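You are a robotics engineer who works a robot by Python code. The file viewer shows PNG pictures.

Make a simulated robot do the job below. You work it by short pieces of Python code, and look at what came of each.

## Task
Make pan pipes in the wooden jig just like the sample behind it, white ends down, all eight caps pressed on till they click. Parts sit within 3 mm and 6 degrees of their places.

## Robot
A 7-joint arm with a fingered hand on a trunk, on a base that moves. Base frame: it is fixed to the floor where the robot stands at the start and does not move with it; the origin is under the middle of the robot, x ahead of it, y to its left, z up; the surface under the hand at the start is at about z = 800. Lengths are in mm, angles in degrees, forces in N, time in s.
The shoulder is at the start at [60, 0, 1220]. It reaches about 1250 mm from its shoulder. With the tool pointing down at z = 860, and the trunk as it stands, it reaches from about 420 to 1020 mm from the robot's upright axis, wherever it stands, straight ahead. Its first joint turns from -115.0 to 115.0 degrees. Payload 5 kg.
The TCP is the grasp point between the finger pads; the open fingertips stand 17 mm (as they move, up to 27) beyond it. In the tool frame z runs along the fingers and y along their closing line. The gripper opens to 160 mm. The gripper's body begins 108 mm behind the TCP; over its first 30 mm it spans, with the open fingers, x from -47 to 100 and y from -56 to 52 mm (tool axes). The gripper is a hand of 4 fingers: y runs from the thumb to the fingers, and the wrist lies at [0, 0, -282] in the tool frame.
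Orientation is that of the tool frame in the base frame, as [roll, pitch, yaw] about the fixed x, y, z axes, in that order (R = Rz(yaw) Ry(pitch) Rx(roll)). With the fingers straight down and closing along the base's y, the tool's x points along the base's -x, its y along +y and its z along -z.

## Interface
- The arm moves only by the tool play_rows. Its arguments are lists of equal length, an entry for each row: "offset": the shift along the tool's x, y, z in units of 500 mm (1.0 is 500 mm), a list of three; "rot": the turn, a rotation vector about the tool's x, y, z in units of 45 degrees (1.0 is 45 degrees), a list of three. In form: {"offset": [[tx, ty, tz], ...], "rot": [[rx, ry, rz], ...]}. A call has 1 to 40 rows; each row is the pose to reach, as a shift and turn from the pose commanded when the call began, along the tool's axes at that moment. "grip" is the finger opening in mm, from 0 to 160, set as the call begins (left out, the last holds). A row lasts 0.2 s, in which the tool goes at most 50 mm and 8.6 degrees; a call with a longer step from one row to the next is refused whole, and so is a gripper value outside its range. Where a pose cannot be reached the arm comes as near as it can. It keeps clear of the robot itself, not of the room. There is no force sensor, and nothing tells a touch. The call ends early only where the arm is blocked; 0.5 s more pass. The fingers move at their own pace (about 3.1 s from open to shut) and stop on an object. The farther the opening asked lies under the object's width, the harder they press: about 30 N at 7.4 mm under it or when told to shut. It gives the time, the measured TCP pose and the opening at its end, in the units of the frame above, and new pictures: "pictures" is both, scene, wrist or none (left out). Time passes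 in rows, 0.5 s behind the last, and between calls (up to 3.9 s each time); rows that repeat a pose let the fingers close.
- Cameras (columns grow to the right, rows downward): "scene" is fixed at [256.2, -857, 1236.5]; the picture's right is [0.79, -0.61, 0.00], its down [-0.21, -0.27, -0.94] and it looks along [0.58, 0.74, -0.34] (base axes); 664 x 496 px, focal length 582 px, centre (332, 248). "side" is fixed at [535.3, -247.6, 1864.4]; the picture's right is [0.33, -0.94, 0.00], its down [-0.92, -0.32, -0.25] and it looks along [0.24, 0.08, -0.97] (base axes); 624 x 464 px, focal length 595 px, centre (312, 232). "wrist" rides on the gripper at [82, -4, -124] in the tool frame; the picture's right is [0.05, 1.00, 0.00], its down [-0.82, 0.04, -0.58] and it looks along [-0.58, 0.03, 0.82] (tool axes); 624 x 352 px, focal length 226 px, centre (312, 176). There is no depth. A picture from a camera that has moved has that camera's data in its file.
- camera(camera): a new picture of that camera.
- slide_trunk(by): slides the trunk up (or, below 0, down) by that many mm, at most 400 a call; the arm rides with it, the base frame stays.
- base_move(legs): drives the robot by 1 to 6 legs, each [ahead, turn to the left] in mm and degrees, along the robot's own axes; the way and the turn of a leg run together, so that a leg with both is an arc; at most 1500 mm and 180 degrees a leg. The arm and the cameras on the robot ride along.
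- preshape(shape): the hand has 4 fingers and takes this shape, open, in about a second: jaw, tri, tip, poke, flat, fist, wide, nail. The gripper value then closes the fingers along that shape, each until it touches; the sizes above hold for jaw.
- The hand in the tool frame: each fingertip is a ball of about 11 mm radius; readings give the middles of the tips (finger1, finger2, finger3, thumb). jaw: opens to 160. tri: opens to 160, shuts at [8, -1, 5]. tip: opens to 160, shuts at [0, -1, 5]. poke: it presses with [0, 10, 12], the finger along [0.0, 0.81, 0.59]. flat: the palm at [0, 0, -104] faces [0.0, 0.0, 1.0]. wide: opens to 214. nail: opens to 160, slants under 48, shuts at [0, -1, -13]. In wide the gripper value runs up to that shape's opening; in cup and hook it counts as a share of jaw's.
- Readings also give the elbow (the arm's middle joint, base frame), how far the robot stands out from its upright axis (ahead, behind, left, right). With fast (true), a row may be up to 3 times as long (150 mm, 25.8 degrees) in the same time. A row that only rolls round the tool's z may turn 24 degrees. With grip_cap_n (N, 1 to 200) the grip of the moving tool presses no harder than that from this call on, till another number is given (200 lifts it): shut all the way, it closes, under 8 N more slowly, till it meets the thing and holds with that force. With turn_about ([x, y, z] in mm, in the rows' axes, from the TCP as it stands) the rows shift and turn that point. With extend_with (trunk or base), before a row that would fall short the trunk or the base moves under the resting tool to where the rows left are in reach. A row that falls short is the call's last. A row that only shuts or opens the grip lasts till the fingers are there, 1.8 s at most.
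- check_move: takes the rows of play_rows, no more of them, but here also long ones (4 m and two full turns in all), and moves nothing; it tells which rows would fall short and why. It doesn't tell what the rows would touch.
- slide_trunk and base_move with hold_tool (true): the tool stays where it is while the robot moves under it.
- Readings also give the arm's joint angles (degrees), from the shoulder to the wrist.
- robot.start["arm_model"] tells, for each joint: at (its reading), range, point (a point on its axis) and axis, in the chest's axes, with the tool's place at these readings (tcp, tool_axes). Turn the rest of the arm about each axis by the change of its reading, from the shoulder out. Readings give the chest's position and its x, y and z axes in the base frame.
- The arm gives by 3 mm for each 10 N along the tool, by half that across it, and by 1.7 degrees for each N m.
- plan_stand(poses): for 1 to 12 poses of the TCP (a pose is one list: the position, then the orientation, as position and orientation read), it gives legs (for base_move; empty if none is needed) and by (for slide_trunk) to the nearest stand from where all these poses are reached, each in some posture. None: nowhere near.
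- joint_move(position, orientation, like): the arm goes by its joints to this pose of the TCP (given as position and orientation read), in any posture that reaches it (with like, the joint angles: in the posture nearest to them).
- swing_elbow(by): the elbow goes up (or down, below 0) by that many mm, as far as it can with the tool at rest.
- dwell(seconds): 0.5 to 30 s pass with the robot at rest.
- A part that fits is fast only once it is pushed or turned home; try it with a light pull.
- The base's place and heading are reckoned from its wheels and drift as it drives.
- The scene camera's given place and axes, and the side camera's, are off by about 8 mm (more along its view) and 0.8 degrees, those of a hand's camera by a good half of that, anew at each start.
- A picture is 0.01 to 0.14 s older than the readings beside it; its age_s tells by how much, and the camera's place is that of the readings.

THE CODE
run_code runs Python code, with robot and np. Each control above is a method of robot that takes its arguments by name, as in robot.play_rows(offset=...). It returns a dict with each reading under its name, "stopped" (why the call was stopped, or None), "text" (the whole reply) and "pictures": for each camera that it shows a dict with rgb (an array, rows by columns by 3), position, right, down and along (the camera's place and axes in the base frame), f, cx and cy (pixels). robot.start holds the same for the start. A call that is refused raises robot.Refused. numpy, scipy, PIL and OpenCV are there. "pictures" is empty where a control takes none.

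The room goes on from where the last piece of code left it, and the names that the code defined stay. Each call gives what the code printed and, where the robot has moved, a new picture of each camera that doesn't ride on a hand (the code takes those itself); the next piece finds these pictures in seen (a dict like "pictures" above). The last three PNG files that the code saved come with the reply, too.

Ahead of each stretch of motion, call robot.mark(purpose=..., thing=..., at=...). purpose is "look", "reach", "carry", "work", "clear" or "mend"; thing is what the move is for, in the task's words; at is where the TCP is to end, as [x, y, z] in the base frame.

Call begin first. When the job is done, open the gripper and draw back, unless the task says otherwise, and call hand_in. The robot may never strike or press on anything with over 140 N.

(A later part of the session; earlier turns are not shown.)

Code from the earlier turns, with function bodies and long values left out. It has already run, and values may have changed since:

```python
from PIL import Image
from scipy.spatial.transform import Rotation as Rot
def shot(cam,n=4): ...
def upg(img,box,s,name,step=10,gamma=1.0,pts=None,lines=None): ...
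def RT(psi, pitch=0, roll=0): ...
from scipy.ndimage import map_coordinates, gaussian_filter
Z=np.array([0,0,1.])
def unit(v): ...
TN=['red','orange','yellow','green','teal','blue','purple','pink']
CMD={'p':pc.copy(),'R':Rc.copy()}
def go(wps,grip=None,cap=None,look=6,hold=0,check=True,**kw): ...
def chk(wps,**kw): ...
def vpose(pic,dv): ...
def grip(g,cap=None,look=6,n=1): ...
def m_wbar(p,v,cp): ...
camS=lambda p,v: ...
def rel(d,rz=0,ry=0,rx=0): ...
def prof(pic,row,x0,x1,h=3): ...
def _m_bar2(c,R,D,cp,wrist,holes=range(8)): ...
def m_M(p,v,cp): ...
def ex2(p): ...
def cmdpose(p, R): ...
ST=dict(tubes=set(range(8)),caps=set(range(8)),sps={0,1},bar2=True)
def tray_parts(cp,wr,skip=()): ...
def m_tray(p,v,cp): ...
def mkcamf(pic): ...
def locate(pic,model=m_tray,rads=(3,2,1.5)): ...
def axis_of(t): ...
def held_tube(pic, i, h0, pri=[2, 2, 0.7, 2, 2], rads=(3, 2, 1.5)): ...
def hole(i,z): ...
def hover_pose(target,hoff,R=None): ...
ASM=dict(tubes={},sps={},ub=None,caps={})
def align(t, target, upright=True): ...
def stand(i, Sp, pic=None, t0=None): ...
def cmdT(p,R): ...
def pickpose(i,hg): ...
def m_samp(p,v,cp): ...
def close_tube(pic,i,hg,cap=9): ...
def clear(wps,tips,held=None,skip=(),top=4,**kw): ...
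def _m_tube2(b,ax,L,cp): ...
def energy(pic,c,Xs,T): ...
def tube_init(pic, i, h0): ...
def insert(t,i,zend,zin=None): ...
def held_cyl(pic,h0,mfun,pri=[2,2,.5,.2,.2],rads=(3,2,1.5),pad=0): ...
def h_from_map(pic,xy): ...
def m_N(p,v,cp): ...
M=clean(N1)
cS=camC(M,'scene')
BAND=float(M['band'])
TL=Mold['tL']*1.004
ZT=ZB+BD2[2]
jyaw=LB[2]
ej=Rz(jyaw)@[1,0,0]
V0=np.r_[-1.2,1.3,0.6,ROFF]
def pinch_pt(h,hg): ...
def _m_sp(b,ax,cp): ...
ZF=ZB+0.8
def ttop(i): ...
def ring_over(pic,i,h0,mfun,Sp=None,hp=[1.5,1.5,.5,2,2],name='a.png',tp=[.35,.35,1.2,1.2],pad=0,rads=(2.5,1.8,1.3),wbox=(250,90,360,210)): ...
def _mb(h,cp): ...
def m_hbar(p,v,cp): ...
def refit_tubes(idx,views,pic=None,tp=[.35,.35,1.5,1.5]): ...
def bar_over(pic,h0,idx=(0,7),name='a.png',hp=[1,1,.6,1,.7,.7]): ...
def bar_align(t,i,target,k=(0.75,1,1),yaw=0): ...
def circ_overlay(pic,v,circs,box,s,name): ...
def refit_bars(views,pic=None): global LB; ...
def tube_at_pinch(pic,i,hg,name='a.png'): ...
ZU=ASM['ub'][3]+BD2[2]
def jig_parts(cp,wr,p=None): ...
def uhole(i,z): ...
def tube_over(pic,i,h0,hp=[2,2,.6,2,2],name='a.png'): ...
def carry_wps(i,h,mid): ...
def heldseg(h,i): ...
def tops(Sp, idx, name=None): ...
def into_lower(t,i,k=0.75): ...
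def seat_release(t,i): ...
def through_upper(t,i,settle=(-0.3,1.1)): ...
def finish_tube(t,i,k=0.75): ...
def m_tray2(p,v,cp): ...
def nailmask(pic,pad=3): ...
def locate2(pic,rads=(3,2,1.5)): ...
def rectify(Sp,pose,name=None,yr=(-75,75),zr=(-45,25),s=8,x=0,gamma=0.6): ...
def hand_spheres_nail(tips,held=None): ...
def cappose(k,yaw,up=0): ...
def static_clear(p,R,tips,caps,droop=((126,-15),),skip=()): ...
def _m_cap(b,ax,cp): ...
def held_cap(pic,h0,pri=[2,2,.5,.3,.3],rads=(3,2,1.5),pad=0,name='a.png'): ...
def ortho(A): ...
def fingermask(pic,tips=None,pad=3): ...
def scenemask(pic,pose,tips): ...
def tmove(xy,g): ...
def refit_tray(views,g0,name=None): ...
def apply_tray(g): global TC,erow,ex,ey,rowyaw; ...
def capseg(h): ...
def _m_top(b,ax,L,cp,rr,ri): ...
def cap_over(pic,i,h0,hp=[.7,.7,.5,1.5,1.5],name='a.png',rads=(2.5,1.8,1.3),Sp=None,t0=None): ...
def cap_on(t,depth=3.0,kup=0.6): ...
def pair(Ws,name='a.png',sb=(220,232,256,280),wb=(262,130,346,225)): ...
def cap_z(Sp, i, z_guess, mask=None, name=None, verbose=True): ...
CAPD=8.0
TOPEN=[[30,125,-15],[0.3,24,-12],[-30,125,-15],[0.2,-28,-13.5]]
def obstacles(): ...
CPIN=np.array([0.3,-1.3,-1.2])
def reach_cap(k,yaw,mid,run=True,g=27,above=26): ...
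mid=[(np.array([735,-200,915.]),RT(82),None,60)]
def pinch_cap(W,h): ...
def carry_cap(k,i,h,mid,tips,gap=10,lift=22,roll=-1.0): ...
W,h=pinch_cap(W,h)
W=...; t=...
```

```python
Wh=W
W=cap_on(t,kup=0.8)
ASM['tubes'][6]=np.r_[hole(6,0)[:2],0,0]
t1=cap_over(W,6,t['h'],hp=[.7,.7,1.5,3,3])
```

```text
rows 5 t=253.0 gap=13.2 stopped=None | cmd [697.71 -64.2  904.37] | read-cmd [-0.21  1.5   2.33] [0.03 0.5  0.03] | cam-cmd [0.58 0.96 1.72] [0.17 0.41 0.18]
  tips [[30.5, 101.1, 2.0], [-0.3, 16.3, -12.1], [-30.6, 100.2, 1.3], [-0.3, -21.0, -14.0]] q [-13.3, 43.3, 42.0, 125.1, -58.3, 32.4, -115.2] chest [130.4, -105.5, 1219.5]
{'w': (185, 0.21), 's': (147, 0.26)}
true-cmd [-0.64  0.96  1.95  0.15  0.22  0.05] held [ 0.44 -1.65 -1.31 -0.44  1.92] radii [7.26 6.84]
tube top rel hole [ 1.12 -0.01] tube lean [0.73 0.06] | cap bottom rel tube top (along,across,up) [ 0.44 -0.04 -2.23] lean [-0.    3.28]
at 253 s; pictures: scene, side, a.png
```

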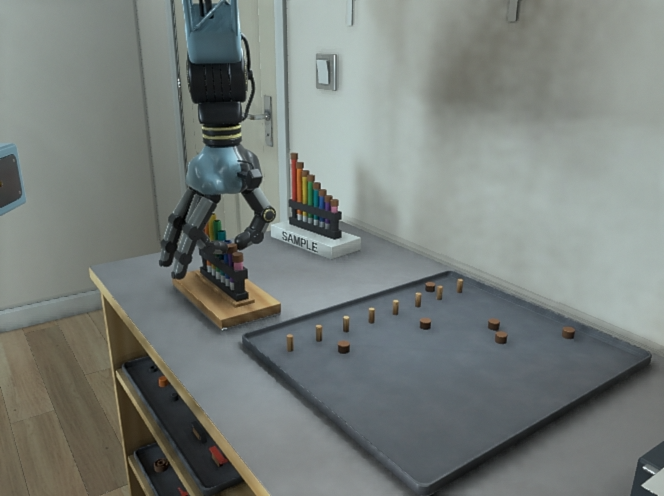

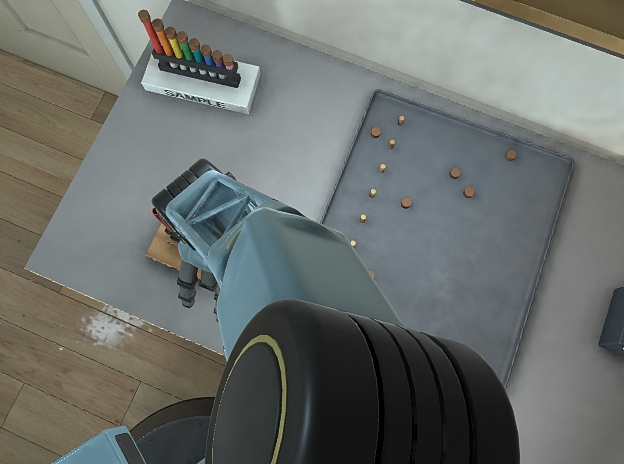

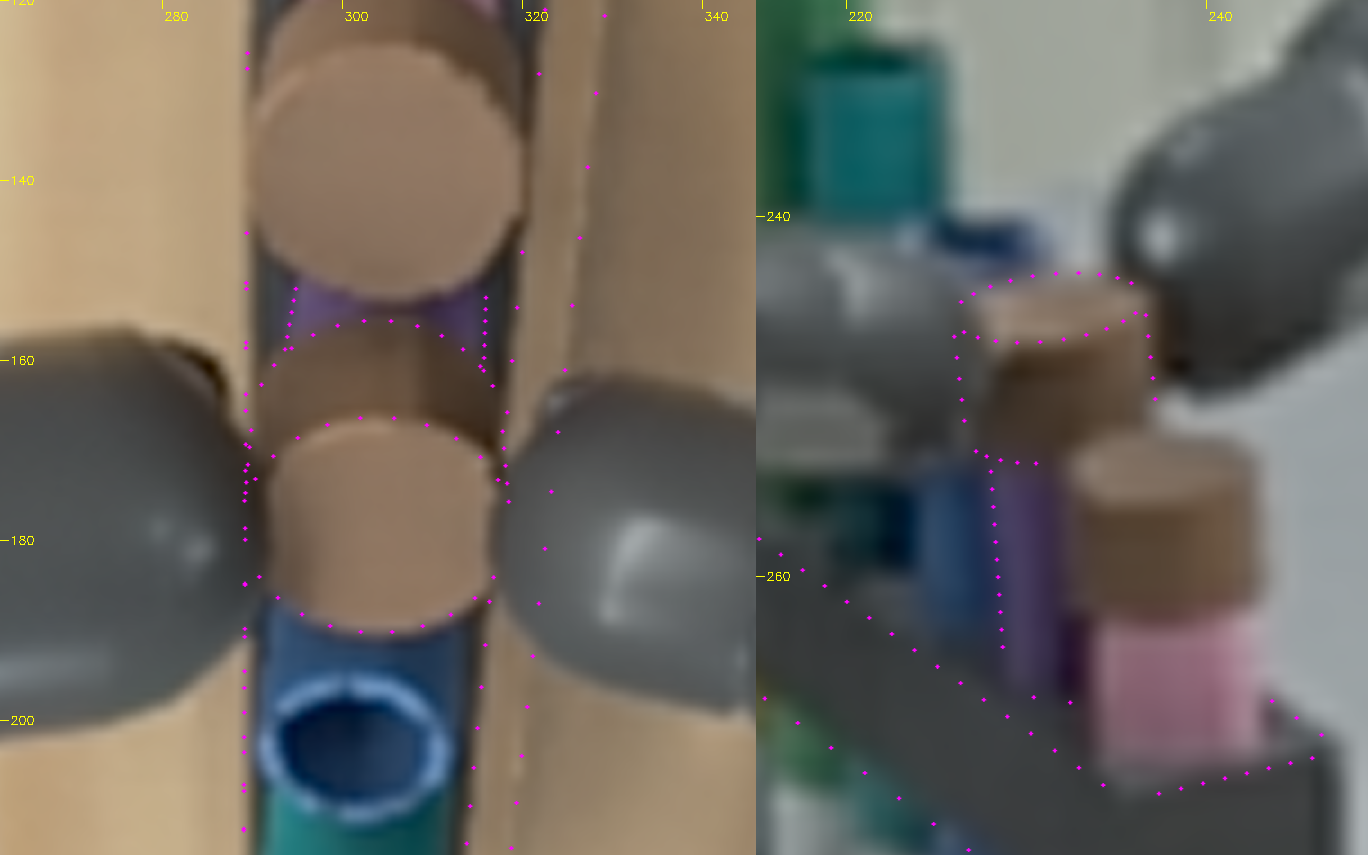

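```python
def press_cap(t1,i,over=7.5,droll=0):
    dz=t1['b'][2]-(ZF+TL[i]-CAPD)
    Rr=Rot.from_rotvec(np.radians(droll)*CMD['R'][:,0]).as_matrix();c=CMD['p']+CMD['R']@(t1['h'][:3]+[0,0,-5])
    p1=c+Rr@(CMD['p']-c);R1=Rr@CMD['R']
    robot.mark(purpose='work',thing='cap on the %s tube'%TN[i],at=(p1-Z*(dz+over)).tolist())
    W=go([(p1-Z*dz*0.7,R1,2.2,0),(p1-Z*(dz+over),R1,2.6)],grip=0,cap=30)
    ASM['tubes'][i]=np.r_[hole(i,0)[:2],0,0]
    h0=t1['h'].copy();h0[2]-=over*0.55
    hs=[]
    t=cap_over(W,i,h0,hp=[1,1,2.5,3,3]);ASM['tubes'][i]=np.r_[hole(i,0)[:2],0,0]
    return W,t
W,t2=press_cap(t1,6,droll=-1.2)
```

```text
rows 7 t=255.0 gap=13.3 stopped=None | cmd [697.57 -64.19 891.13] | read-cmd [-0.67  1.39  7.77] [-0.02 -0.2   0.03] | cam-cmd [0.36 3.04 6.5 ] [ 0.06 -0.24  0.14]
  tips [[30.3, 94.9, 4.0], [0.5, 14.9, -14.1], [-29.8, 95.7, 3.7], [0.0, -17.9, -16.5]] q [-13.7, 44.5, 41.5, 124.4, -58.4, 32.7, -115.3] chest [130.4, -106.7, 1220.4]
{'w': (120, 0.43), 's': (117, 0.28)}
true-cmd [0.06 1.64 2.56 0.1  0.23 0.03] held [-1.15 -0.81 -3.33  1.65  3.51] radii [7.02 6.93]
tube top rel hole [1.04 0.94] tube lean [0.65 0.56] | cap bottom rel tube top (along,across,up) [  2.83  -0.68 -12.86] lean [-2.03  3.67]
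at 255 s; pictures: scene, side, a.png
```

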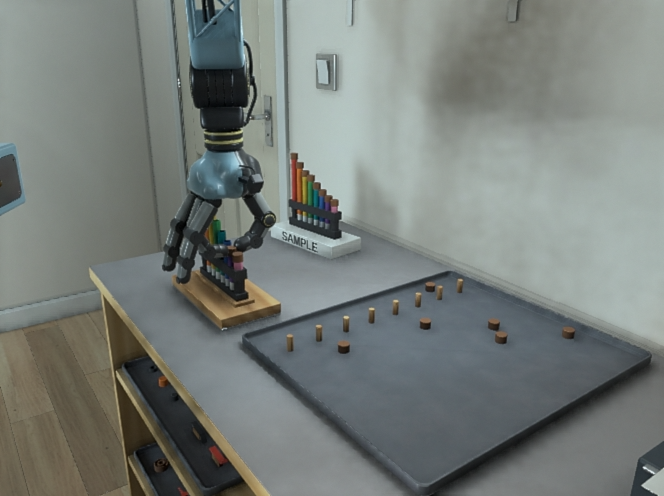

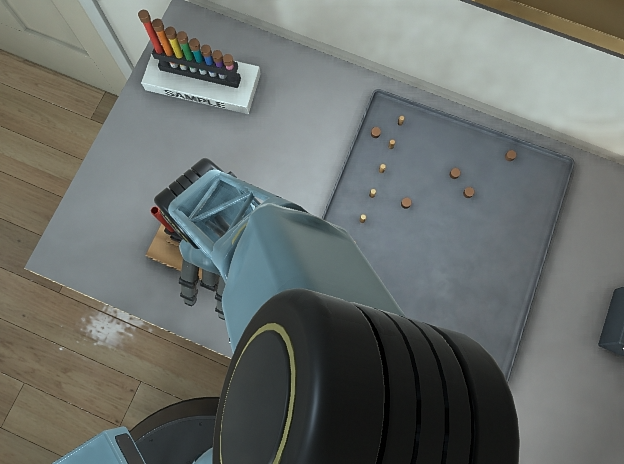

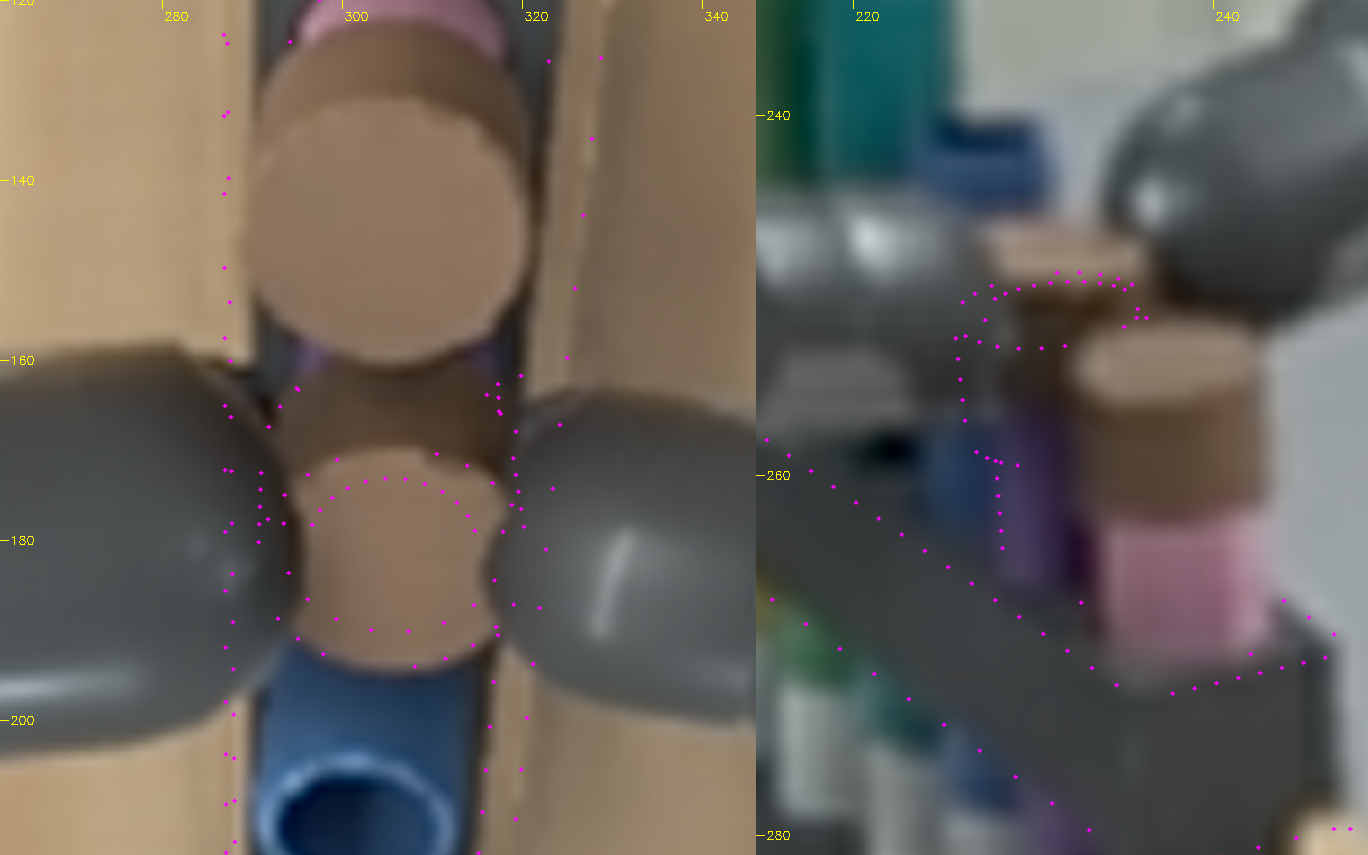

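```python
def band_z(Sp,i):
    # height of the white band's upper edge on tube i, from the colour step down the tube's middle in the scene picture
    zs=np.arange(ZT+3,ZU-16.9-2.5,0.1);d=unit((cS.pos-hole(i,855))[None]*[1,1,0])[0];s=np.cross(Z,d)
    acc=0
    for o in(-2,-1,0,1,2):
        q=cS.proj(np.array([hole(i,z)+d*np.sqrt(49-o*o)+s*o for z in zs]))
        acc=acc+np.stack([map_coordinates(Sp['avg'][...,k],[q[:,1]-.5,q[:,0]-.5],order=1) for k in range(3)],-1)/5
    w=acc.min(1);hi=np.median(w[20:60]);lo=w[80:].min();k=np.where(w>(hi+lo)/2)[0].max()
    return zs[k]-ZF-BAND
def pull_cap(W,i,lift=5.0):
    S0=W['S'];b0=band_z(S0,i);defl=max(0,W['r']['position'][2]-CMD['p'][2]-1.8)
    W2=go([(CMD['p']+Z*(defl+2+lift),CMD['R'],5)]);W2['S']=shot('scene',10)[0]
    print('band before %.1f after %.1f'%(b0,band_z(W2['S'],i)),'others',[round(band_z(W2['S'],j)-band_z(S0,j),1) for j in range(1,7)])
    q=cS.proj(hole(i,ZF+TL[i]));bx=(196,q[1]-16,256,304)
    s=900/(bx[3]-bx[1])
    Image.fromarray(np.hstack([upg(x,bx,s,None,gamma=0.65) for x in(S0['avg'],W2['S']['avg'])])).save('b.png')
    return W2
pose=vpose(W,V0+[0,0,6,0,0,0])
cap_z(W['S'],6,ZF+TL[6]+4,scenemask(W['S'],pose,W['r']['fingertips']),'a.png')
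Wp=W
W=pull_cap(W,6)
```

```text
purple cap: across 0.6, top above nominal tube top 5.72
rows 3 t=256.0 gap=10.6 stopped=None | cmd [697.57 -64.19 904.1 ] | read-cmd [-1.47  1.49  1.7 ] [-0.02 -0.2   0.13] | cam-cmd [0.44 1.69 0.69] [ 0.04 -0.17  0.2 ]
  tips [[30.3, 94.9, 4.0], [-0.5, 15.0, -12.0], [-29.8, 95.7, 3.7], [0.2, -18.5, -15.1]] q [-13.1, 43.7, 42.3, 124.7, -57.5, 33.2, -116.0] chest [131.5, -105.5, 1218.3]
band before -0.3 after 6.4 others [np.float64(0.0), np.float64(-0.2), np.float64(-0.6), np.float64(0.1), np.float64(-0.3), np.float64(6.7)]
at 256 s; pictures: scene, side, a.png, b.png
```

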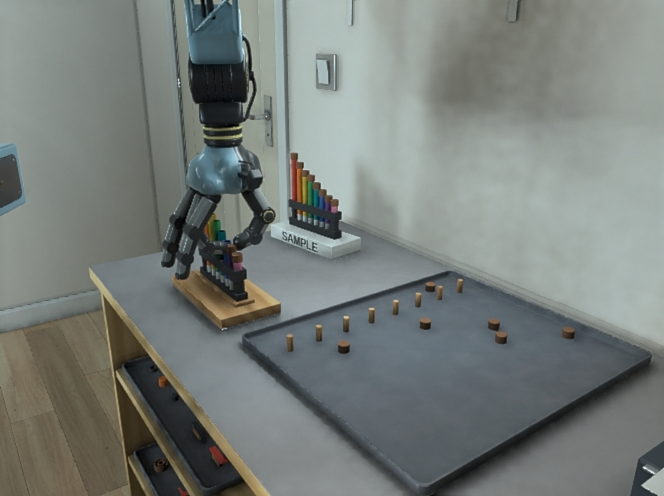

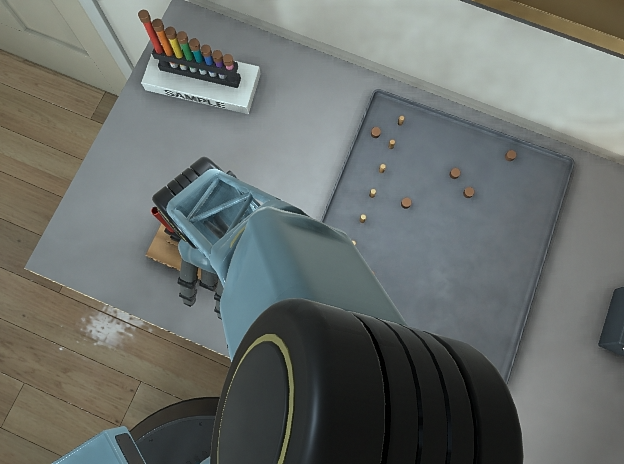

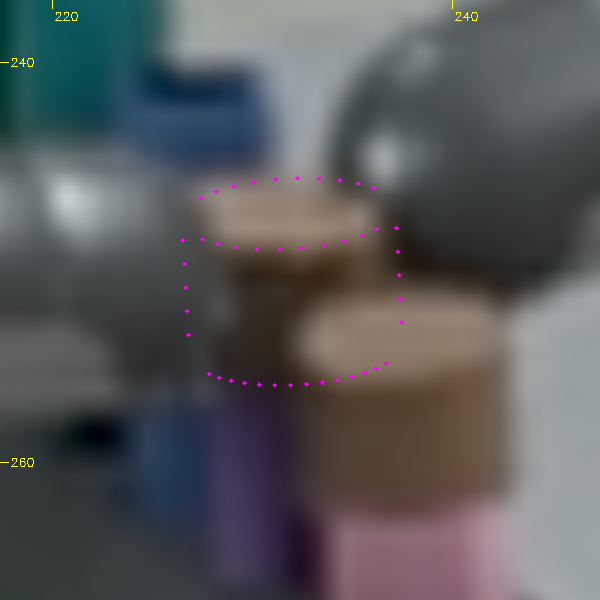

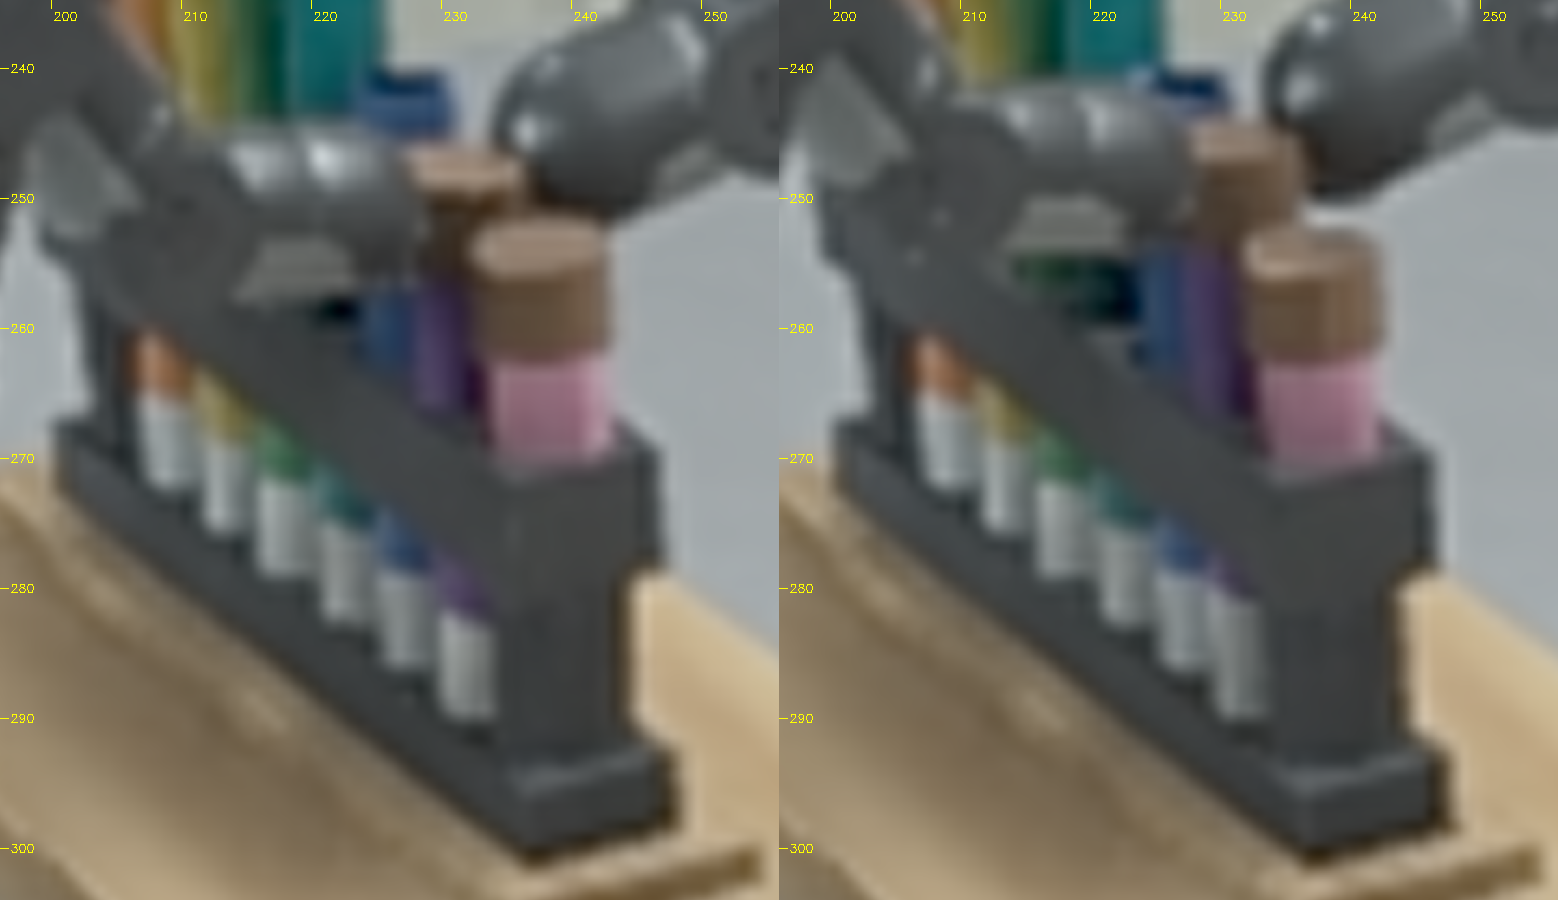

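```python
def band_px(Sp,i):
    # row of the white band's upper edge on tube i
    d=unit((cS.pos-hole(i,855))[None]*[1,1,0])[0];s=np.cross(Z,d);zs=np.arange(ZT+6,ZT+21,0.1);acc=0
    sg=1 if cS.proj(hole(i,855)+s)[0]>cS.proj(hole(i,855))[0] else -1
    for o in(-3.5,-2.5,-1.5,-0.5):
        q=cS.proj(np.array([hole(i,z)+d*np.sqrt(49-o*o)+s*sg*o for z in zs]))
        acc=acc+np.stack([map_coordinates(Sp['avg'][...,k],[q[:,1]-.5,q[:,0]-.5],order=3) for k in range(3)],-1)/4
    w=acc.min(1);g=-(w[6:]-w[:-6]);k=g.argmax();a=max(0,k-12);gg=np.maximum(g[a:k+13]-0.4*g[k],0)
    return round(float((zs[3:-3][a:k+13]*gg).sum()/gg.sum()-ZF-BAND),1)
band_z=band_px
print([band_z(Wp['S'],j) for j in range(1,7)],[band_z(W['S'],j) for j in range(1,7)])
Wl=W
W=grip(0,cap=2.5,n=3);W['S']=shot('scene',10)[0]
print([band_z(W['S'],j) for j in range(1,7)])
pair([Wl,W],sb=(215,236,255,296))
up=band_z(W['S'],6)-band_z(Wp['S'],6)
if up>2:
    go([(CMD['p']-Z*(up+0.6),CMD['R'],3)],look=0)
    robot.mark(purpose='clear',thing='cap on the purple tube',at=(CMD['p']+Z*30).tolist())
    r=grip(27,cap=200,look=0);ASM['caps'][6]=hole(6,ZF+TL[6]+1.2-CAPD)
```

```text
[-0.6, -0.6, -0.1, -0.5, -0.1, -0.3] [-0.8, -0.6, -0.3, -0.6, -0.1, 2.8]
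t=257.0 gap=11.4 stopped=None | cmd [697.57 -64.19 904.1 ] | read-cmd [-1.27  1.39  1.5 ] [-0.02 -0.2   0.13] | cam-cmd [0.63 1.59 0.39] [ 0.04 -0.15  0.18]
  tips [[29.5, 94.2, 4.9], [-0.1, 16.2, -11.1], [-30.0, 94.6, 4.3], [-0.2, -19.8, -14.2]] q [-13.1, 43.7, 42.3, 124.6, -57.5, 33.2, -116.0] chest [131.7, -105.5, 1218.4]
[-0.8, -0.7, -0.3, -0.6, 0.0, 1.3]
at 257 s; pictures: scene, side, a.png
```

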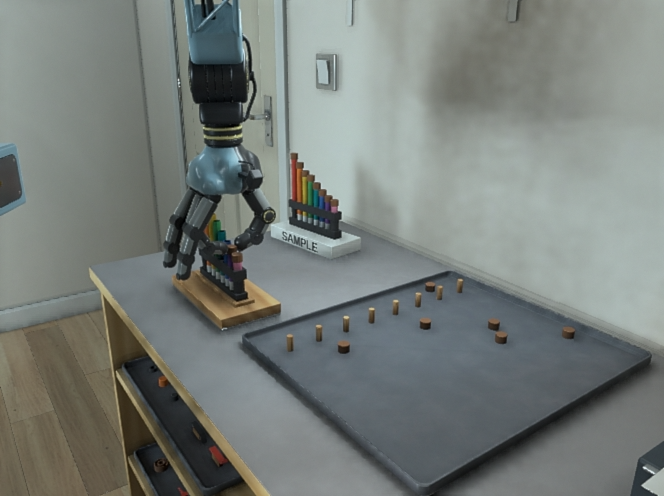

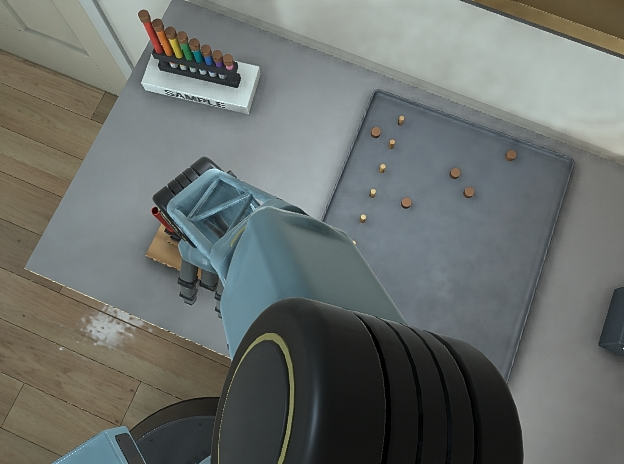

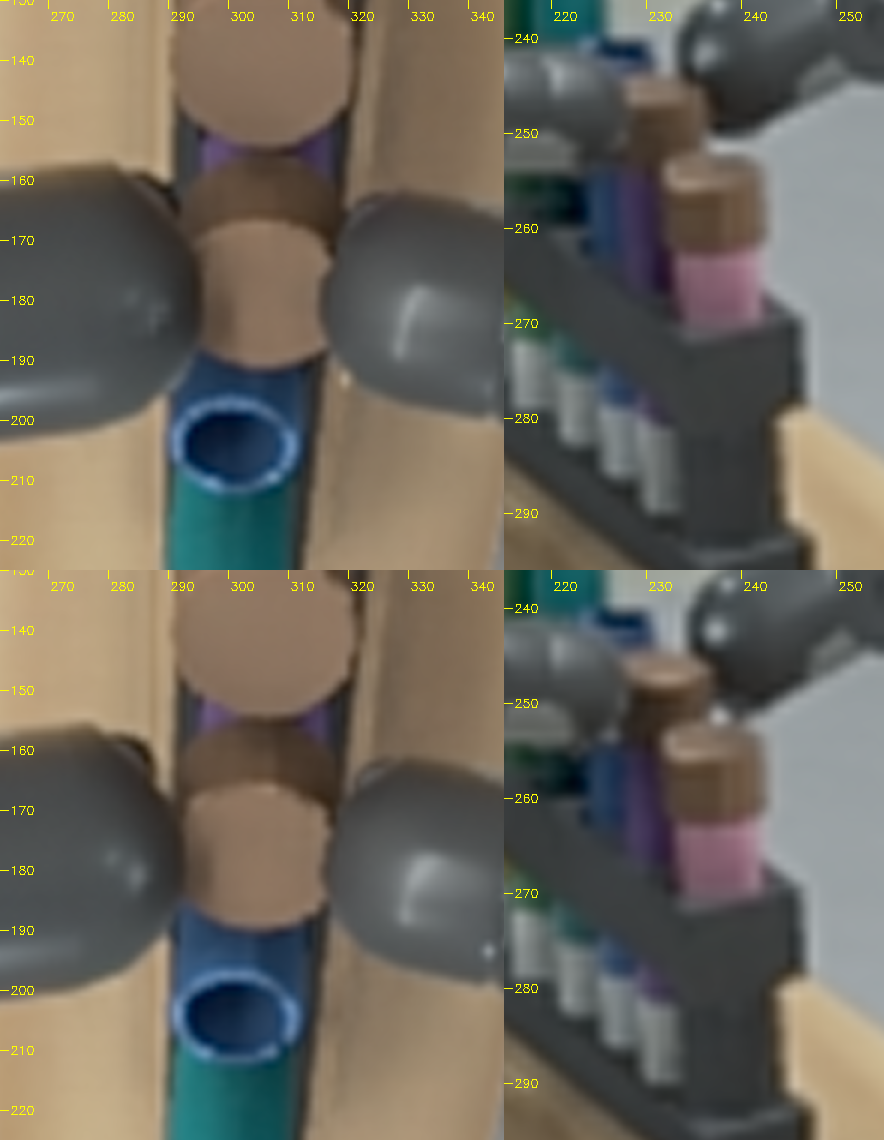

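```python
TL=np.array([161.7,144.2,128.5,120.8,107.1,95.5,85.1,80.5])
def let_go(i,down):
    robot.mark(purpose='clear',thing='cap on the %s tube'%TN[i],at=(CMD['p']-Z*down).tolist())
    r=go([(CMD['p']-Z*down,CMD['R'],3)],grip=27,cap=200,hold=1,look=0);ASM['caps'][i]=hole(i,ZF+TL[i]-CAPD);return r
let_go(6,1.5)
mid=[(CMD['p']-ej*18+Z*24,CMD['R'],22,14),(np.array([790,-215,915.]),RT(84),None,60)]
W,h=reach_cap(3,85,mid)
S=shot('scene',10)[0];print([band_z(S,j) for j in range(1,7)]);cap_z(S,6,ZF+TL[6]+4);cap_z(S,7,ZF+TL[7]+4);
```

```text
rows 2 t=257.9 gap=18.1 stopped=None | cmd [697.57 -64.19 902.6 ] | read-cmd [-0.77  1.79  1.6 ] [-0.02 -0.1   0.13]
  tips [[29.8, 96.0, 3.6], [-0.9, 18.8, -11.9], [-29.7, 95.6, 4.0], [-0.4, -23.4, -13.7]] q [-13.2, 43.9, 42.1, 124.6, -57.7, 33.1, -115.9] chest [131.7, -105.5, 1218.4]
rows 14 [('jig purple', (6.1, 'thumb', 0.0)), ('cap3', (6.6, 'thumb', 14.0)), ('jig blue', (11.3, 'thumb', 0.0)), ('cap1', (11.7, 'f3', 14.0)), ('peg purple', (14.5, 'f3', 11.75))]
14 every row is in reach
fingertips at the last pose, as now bent (base frame): [[792.0, -340.0, 805.0], [873.0, -317.0, 818.0], [797.0, -281.0, 805.0], [921.0, -322.0, 820.0]]
rows 14 t=261.4 gap=27.3 stopped=None | cmd [ 896.32 -320.67  805.26] | read-cmd [-1.22  0.07  1.84] [-0.12  0.06 -0.2 ] | cam-cmd [ 0.39  1.61 -0.21] [ 0.12 -0.01 -0.22]
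  tips [[30.3, 124.2, -14.8], [-0.4, 23.8, -12.5], [-30.0, 121.6, -12.6], [0.0, -26.7, -14.0]] q [0.5, 66.9, 40.4, 88.0, -55.3, 46.6, -151.5] chest [131.1, -106.7, 1222.3]
{'w': (119, 0.19)}
true-cmd [-1.47  0.31  1.45  0.28  0.15 -0.07] [0.05 0.06 0.07 0.07 0.07 0.05]
map [-0.72 -1.58  0.1  -0.19  0.03]
{'w': (42, 0.28)}
cap in tool [-0.6  -1.71 -0.21 -0.14  0.05] [0.27 0.08 0.41 0.19 0.2 ]
off the pinch [-0.9  -0.41  0.99]
[-0.8, -0.7, -0.3, -0.6, -0.0, -0.7]
purple cap: across 1.1, top above nominal tube top 3.95
pink cap: across 0.6, top above nominal tube top 3.30
at 261 s; pictures: scene, side, a.png
```

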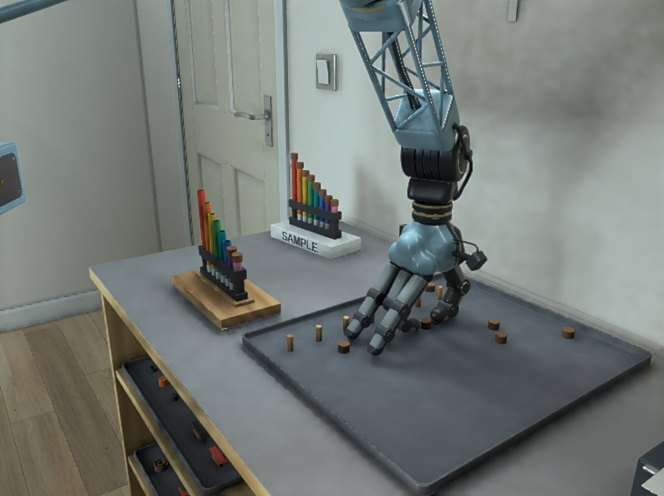

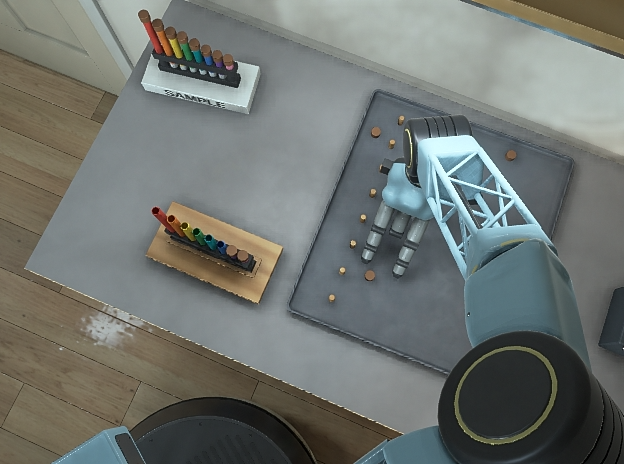

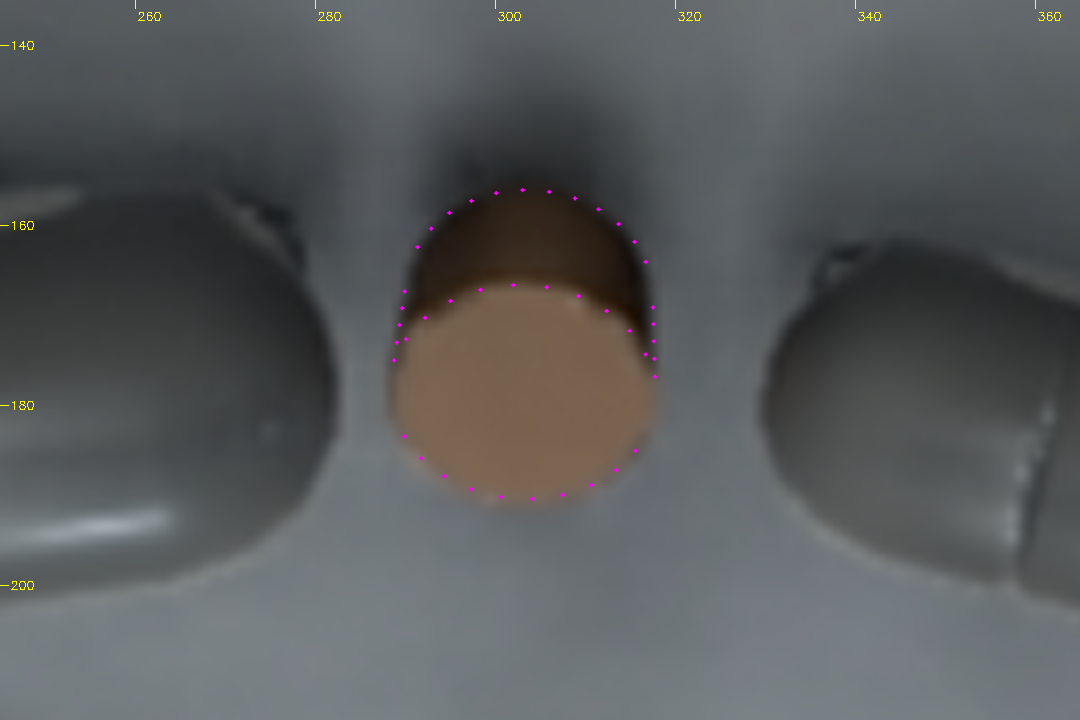

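```python
def pinch_cap(W,h,hold=2):
    d=h[:3]-CPIN;d[1]=(h[1]+0.9)*0.7
    W=go([rel(d)],grip=0,cap=5,hold=hold);h=h-np.r_[d,0,0]
    h=held_cap(W,h,pri=[1.2,1.2,.7,1,1],name='b.png');h[3:]=[0,0.5];return W,h
def carry_cap(k,i,h,mid,tips,gap=11.5,lift=26,roll=-0.5):
    hn=h.copy();hn[1]-=0.3
    ph,Rh=hover_pose(ttop(i)+Z*gap,hn[:3],RT(jyaw,roll=roll));ph=ph+np.array([-1.0,0.9,-0.6])
    ST['caps'].discard(k)
    wps=[(CMD['p']+Z*lift,CMD['R'],9,8)]+mid+[(ph-ej*38+Z*12,Rh,None,22),(ph,Rh,16)]
    clear(wps,tips,held=capseg(h),top=5)
    robot.mark(purpose='carry',thing='cap for the %s tube'%TN[i],at=(ph-Z*(gap+CAPD)).tolist())
    W=go(wps)
    h=held_cap(W,hn,pri=[1.2,1.2,1,1,1],name=None);h[3:]=[0,0.5]
    t=cap_over(W,i,h,hp=[.7,.7,.6,.8,.8])
    return W,t
W,h=pinch_cap(W,h)
if 11.5<W['r']['finger_gap']<17.5:
    W,t=carry_cap(3,5,h,[(np.array([860,-285,885.]),RT(85),None,40)],W['r']['fingertips'])
```

```text
rows 3 t=262.5 gap=15.0 stopped=None | cmd [ 896.97 -319.83  804.27] | read-cmd [-0.67 -0.27  1.43] [-0.12  0.06 -0.2 ] | cam-cmd [1.79 1.53 0.69] [-0.09 -0.05 -0.14]
  tips [[30.3, 122.9, -13.0], [0.4, 17.3, -12.4], [-30.1, 119.0, -11.2], [0.9, -22.0, -14.1]] q [0.3, 67.0, 40.4, 87.9, -55.3, 46.6, -151.5] chest [131.1, -106.8, 1222.3]
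{'w': (35, 0.2)}
cap in tool [ 0.35 -0.84 -1.45 -0.07 -0.83] [0.35 0.11 0.55 0.58 0.64]
rows 16 [('jig blue', (2.1, 'held', 16.0)), ('jig teal', (3.5, 'held', 16.0)), ('cap1', (12.3, 'f3', 0.0)), ('peg purple', (13.7, 'f3', 0.0)), ('jig purple', (15.1, 'held', 14.75))]
rows 16 t=266.3 gap=13.3 stopped=None | cmd [699.03 -46.44 930.21] | read-cmd [-1.93  0.74  1.79] [-0.2   0.27 -0.07] | cam-cmd [-0.4   1.72  0.12] [-0.06  0.13  0.02]
  tips [[30.5, 100.4, 2.0], [0.0, 16.5, -11.3], [-29.5, 106.2, -0.4], [-0.1, -21.4, -14.1]] q [-12.7, 42.6, 45.8, 123.4, -53.2, 37.4, -117.8] chest [130.6, -105.6, 1220.6]
{'w': (32, 0.49)}
cap in tool [ 0.71 -1.48 -2.06 -0.37 -0.25] [0.45 0.13 0.73 0.63 0.69]
{'w': (191, 0.22), 's': (186, 0.29)}
true-cmd [-1.18 -0.21  1.26 -0.01  0.09 -0.03] held [ 0.66 -1.47 -2.11 -0.1  -0.07] radii [7.15 6.78]
tube top rel hole [-0.03  0.05] tube lean [-0.02  0.04] | cap bottom rel tube top (along,across,up) [-0.97  0.65 12.07] lean [ 0.2 -0.5]
at 266 s; pictures: scene, side, b.png, a.png
```

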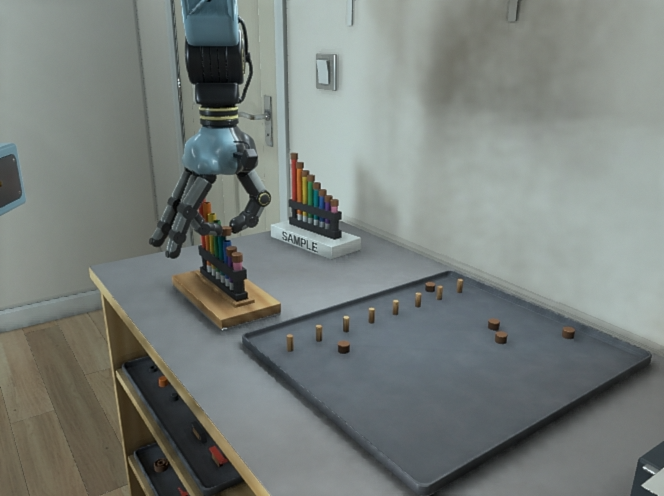

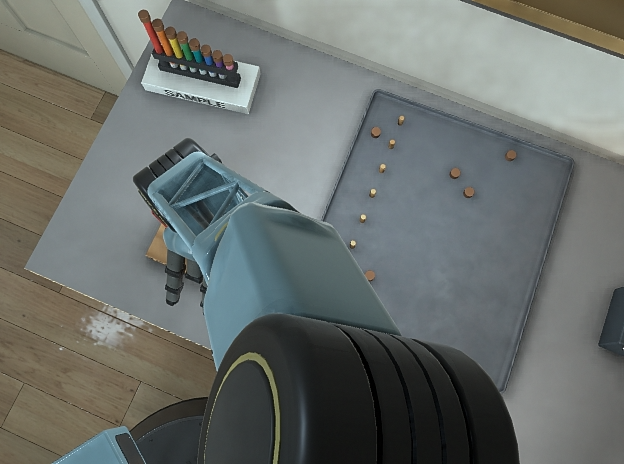

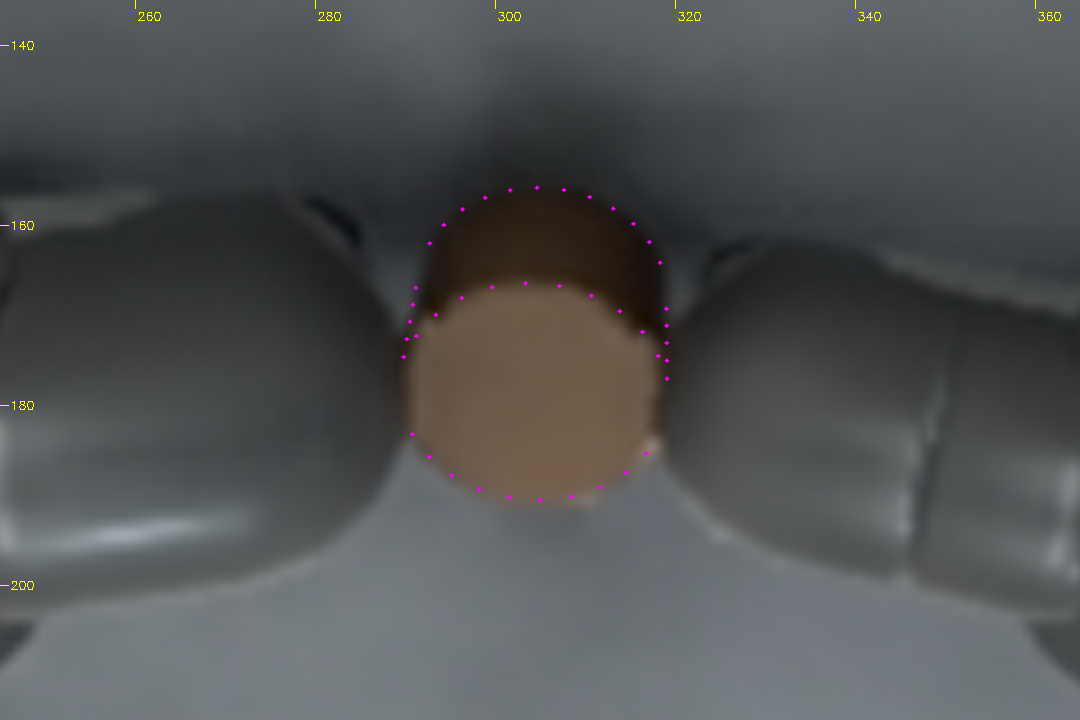

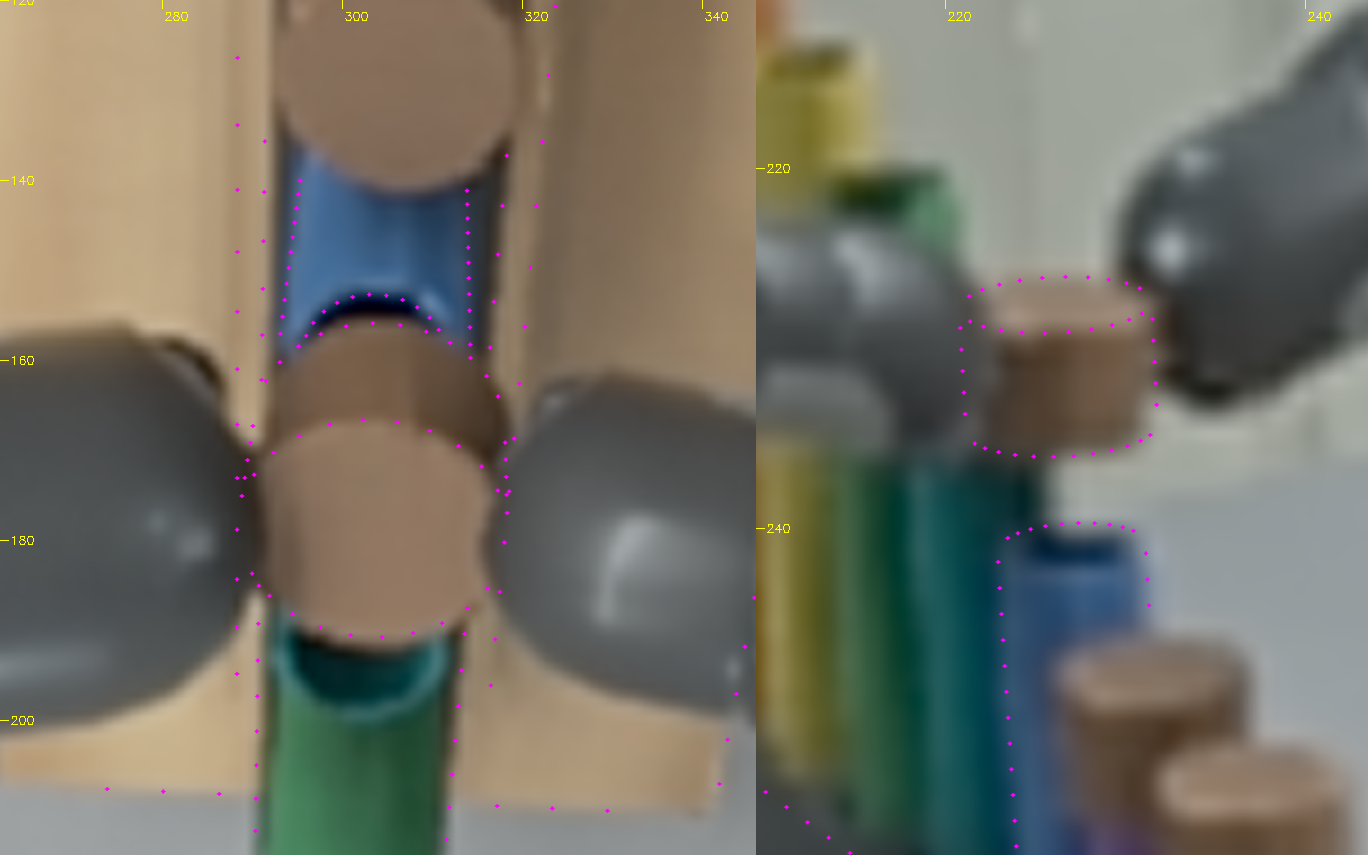

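```python
def engage(t,i,depth=3.5):
    W=cap_on(t,depth=depth,kup=0.0)
    ASM['tubes'][i]=np.r_[hole(i,0)[:2],0,0]
    t1=cap_over(W,i,t['h'],hp=[.7,.7,1.5,2,2],name='c.png');ASM['tubes'][i]=np.r_[hole(i,0)[:2],0,0]
    ok=(t1['b'][2]-ZF-TL[i]<-1.8) and abs(t1['h'][2]-t['h'][2])<1.3
    print('engaged',ok);return W,t1,ok
def press_cap(t1,i,over=7.5):
    dz=t1['b'][2]-(ZF+TL[i]-CAPD);p1=CMD['p'].copy();R1=CMD['R']
    robot.mark(purpose='work',thing='cap on the %s tube'%TN[i],at=(p1-Z*(dz+over)).tolist())
    W=go([(p1-Z*dz*0.7,R1,2.2,0),(p1-Z*(dz+over),R1,2.6)],grip=0,cap=30);W['S']=shot('scene',10)[0]
    defl=W['r']['position'][2]-CMD['p'][2]-1.8;print('arm gives %.1f mm'%defl)
    cap_z(W['S'],i,ZF+TL[i]+4,scenemask(W['S'],vpose(W,V0+[0,0,defl+.6,0,0,0]),W['r']['fingertips']),'b.png')
    upg(W['avg'],(262,130,346,225),7,'a.png',gamma=0.7)
    return W
We,t1,ok=engage(t,5)
if ok: Wp=press_cap(t1,5)
```

```text
rows 4 t=267.5 gap=12.5 stopped=None | cmd [699.76 -45.52 914.64] | read-cmd [-0.26 -0.08  1.96] [-0.2   0.27 -0.07] | cam-cmd [ 0.1   1.66 -0.02] [-0.12  0.18  0.07]
  tips [[29.9, 99.6, 2.1], [-0.4, 16.4, -11.0], [-29.5, 106.2, -0.4], [-0.1, -21.4, -14.1]] q [-14.1, 43.9, 44.0, 123.1, -54.9, 36.2, -116.4] chest [130.7, -105.6, 1220.6]
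{'w': (176, 0.24), 's': (177, 0.29)}
true-cmd [-0.22  0.17  1.    0.03  0.21  0.04] held [ 0.26 -1.3  -1.84  1.22 -0.65] radii [8.08 7.  ]
tube top rel hole [ 3.21 -1.23] tube lean [ 1.85 -0.61] | cap bottom rel tube top (along,across,up) [-2.38  0.53 -3.98] lean [-1.15 -1.21]
engaged True
rows 5 t=269.1 gap=12.4 stopped=None | cmd [699.76 -45.52 903.18] | read-cmd [-0.66 -0.58  6.02] [-0.12  0.06  0.03] | cam-cmd [0.55 2.89 5.64] [-0.07  0.02  0.14]
  tips [[29.7, 94.8, 4.6], [-0.1, 15.1, -12.5], [-30.2, 101.8, 1.5], [-0.3, -17.7, -16.9]] q [-14.7, 44.5, 43.3, 123.1, -55.8, 35.5, -115.8] chest [130.5, -105.7, 1219.8]
arm gives 4.2 mm
blue cap: across 2.5, top above nominal tube top 4.85
at 269 s; pictures: scene, side, c.png, b.png, a.png
```

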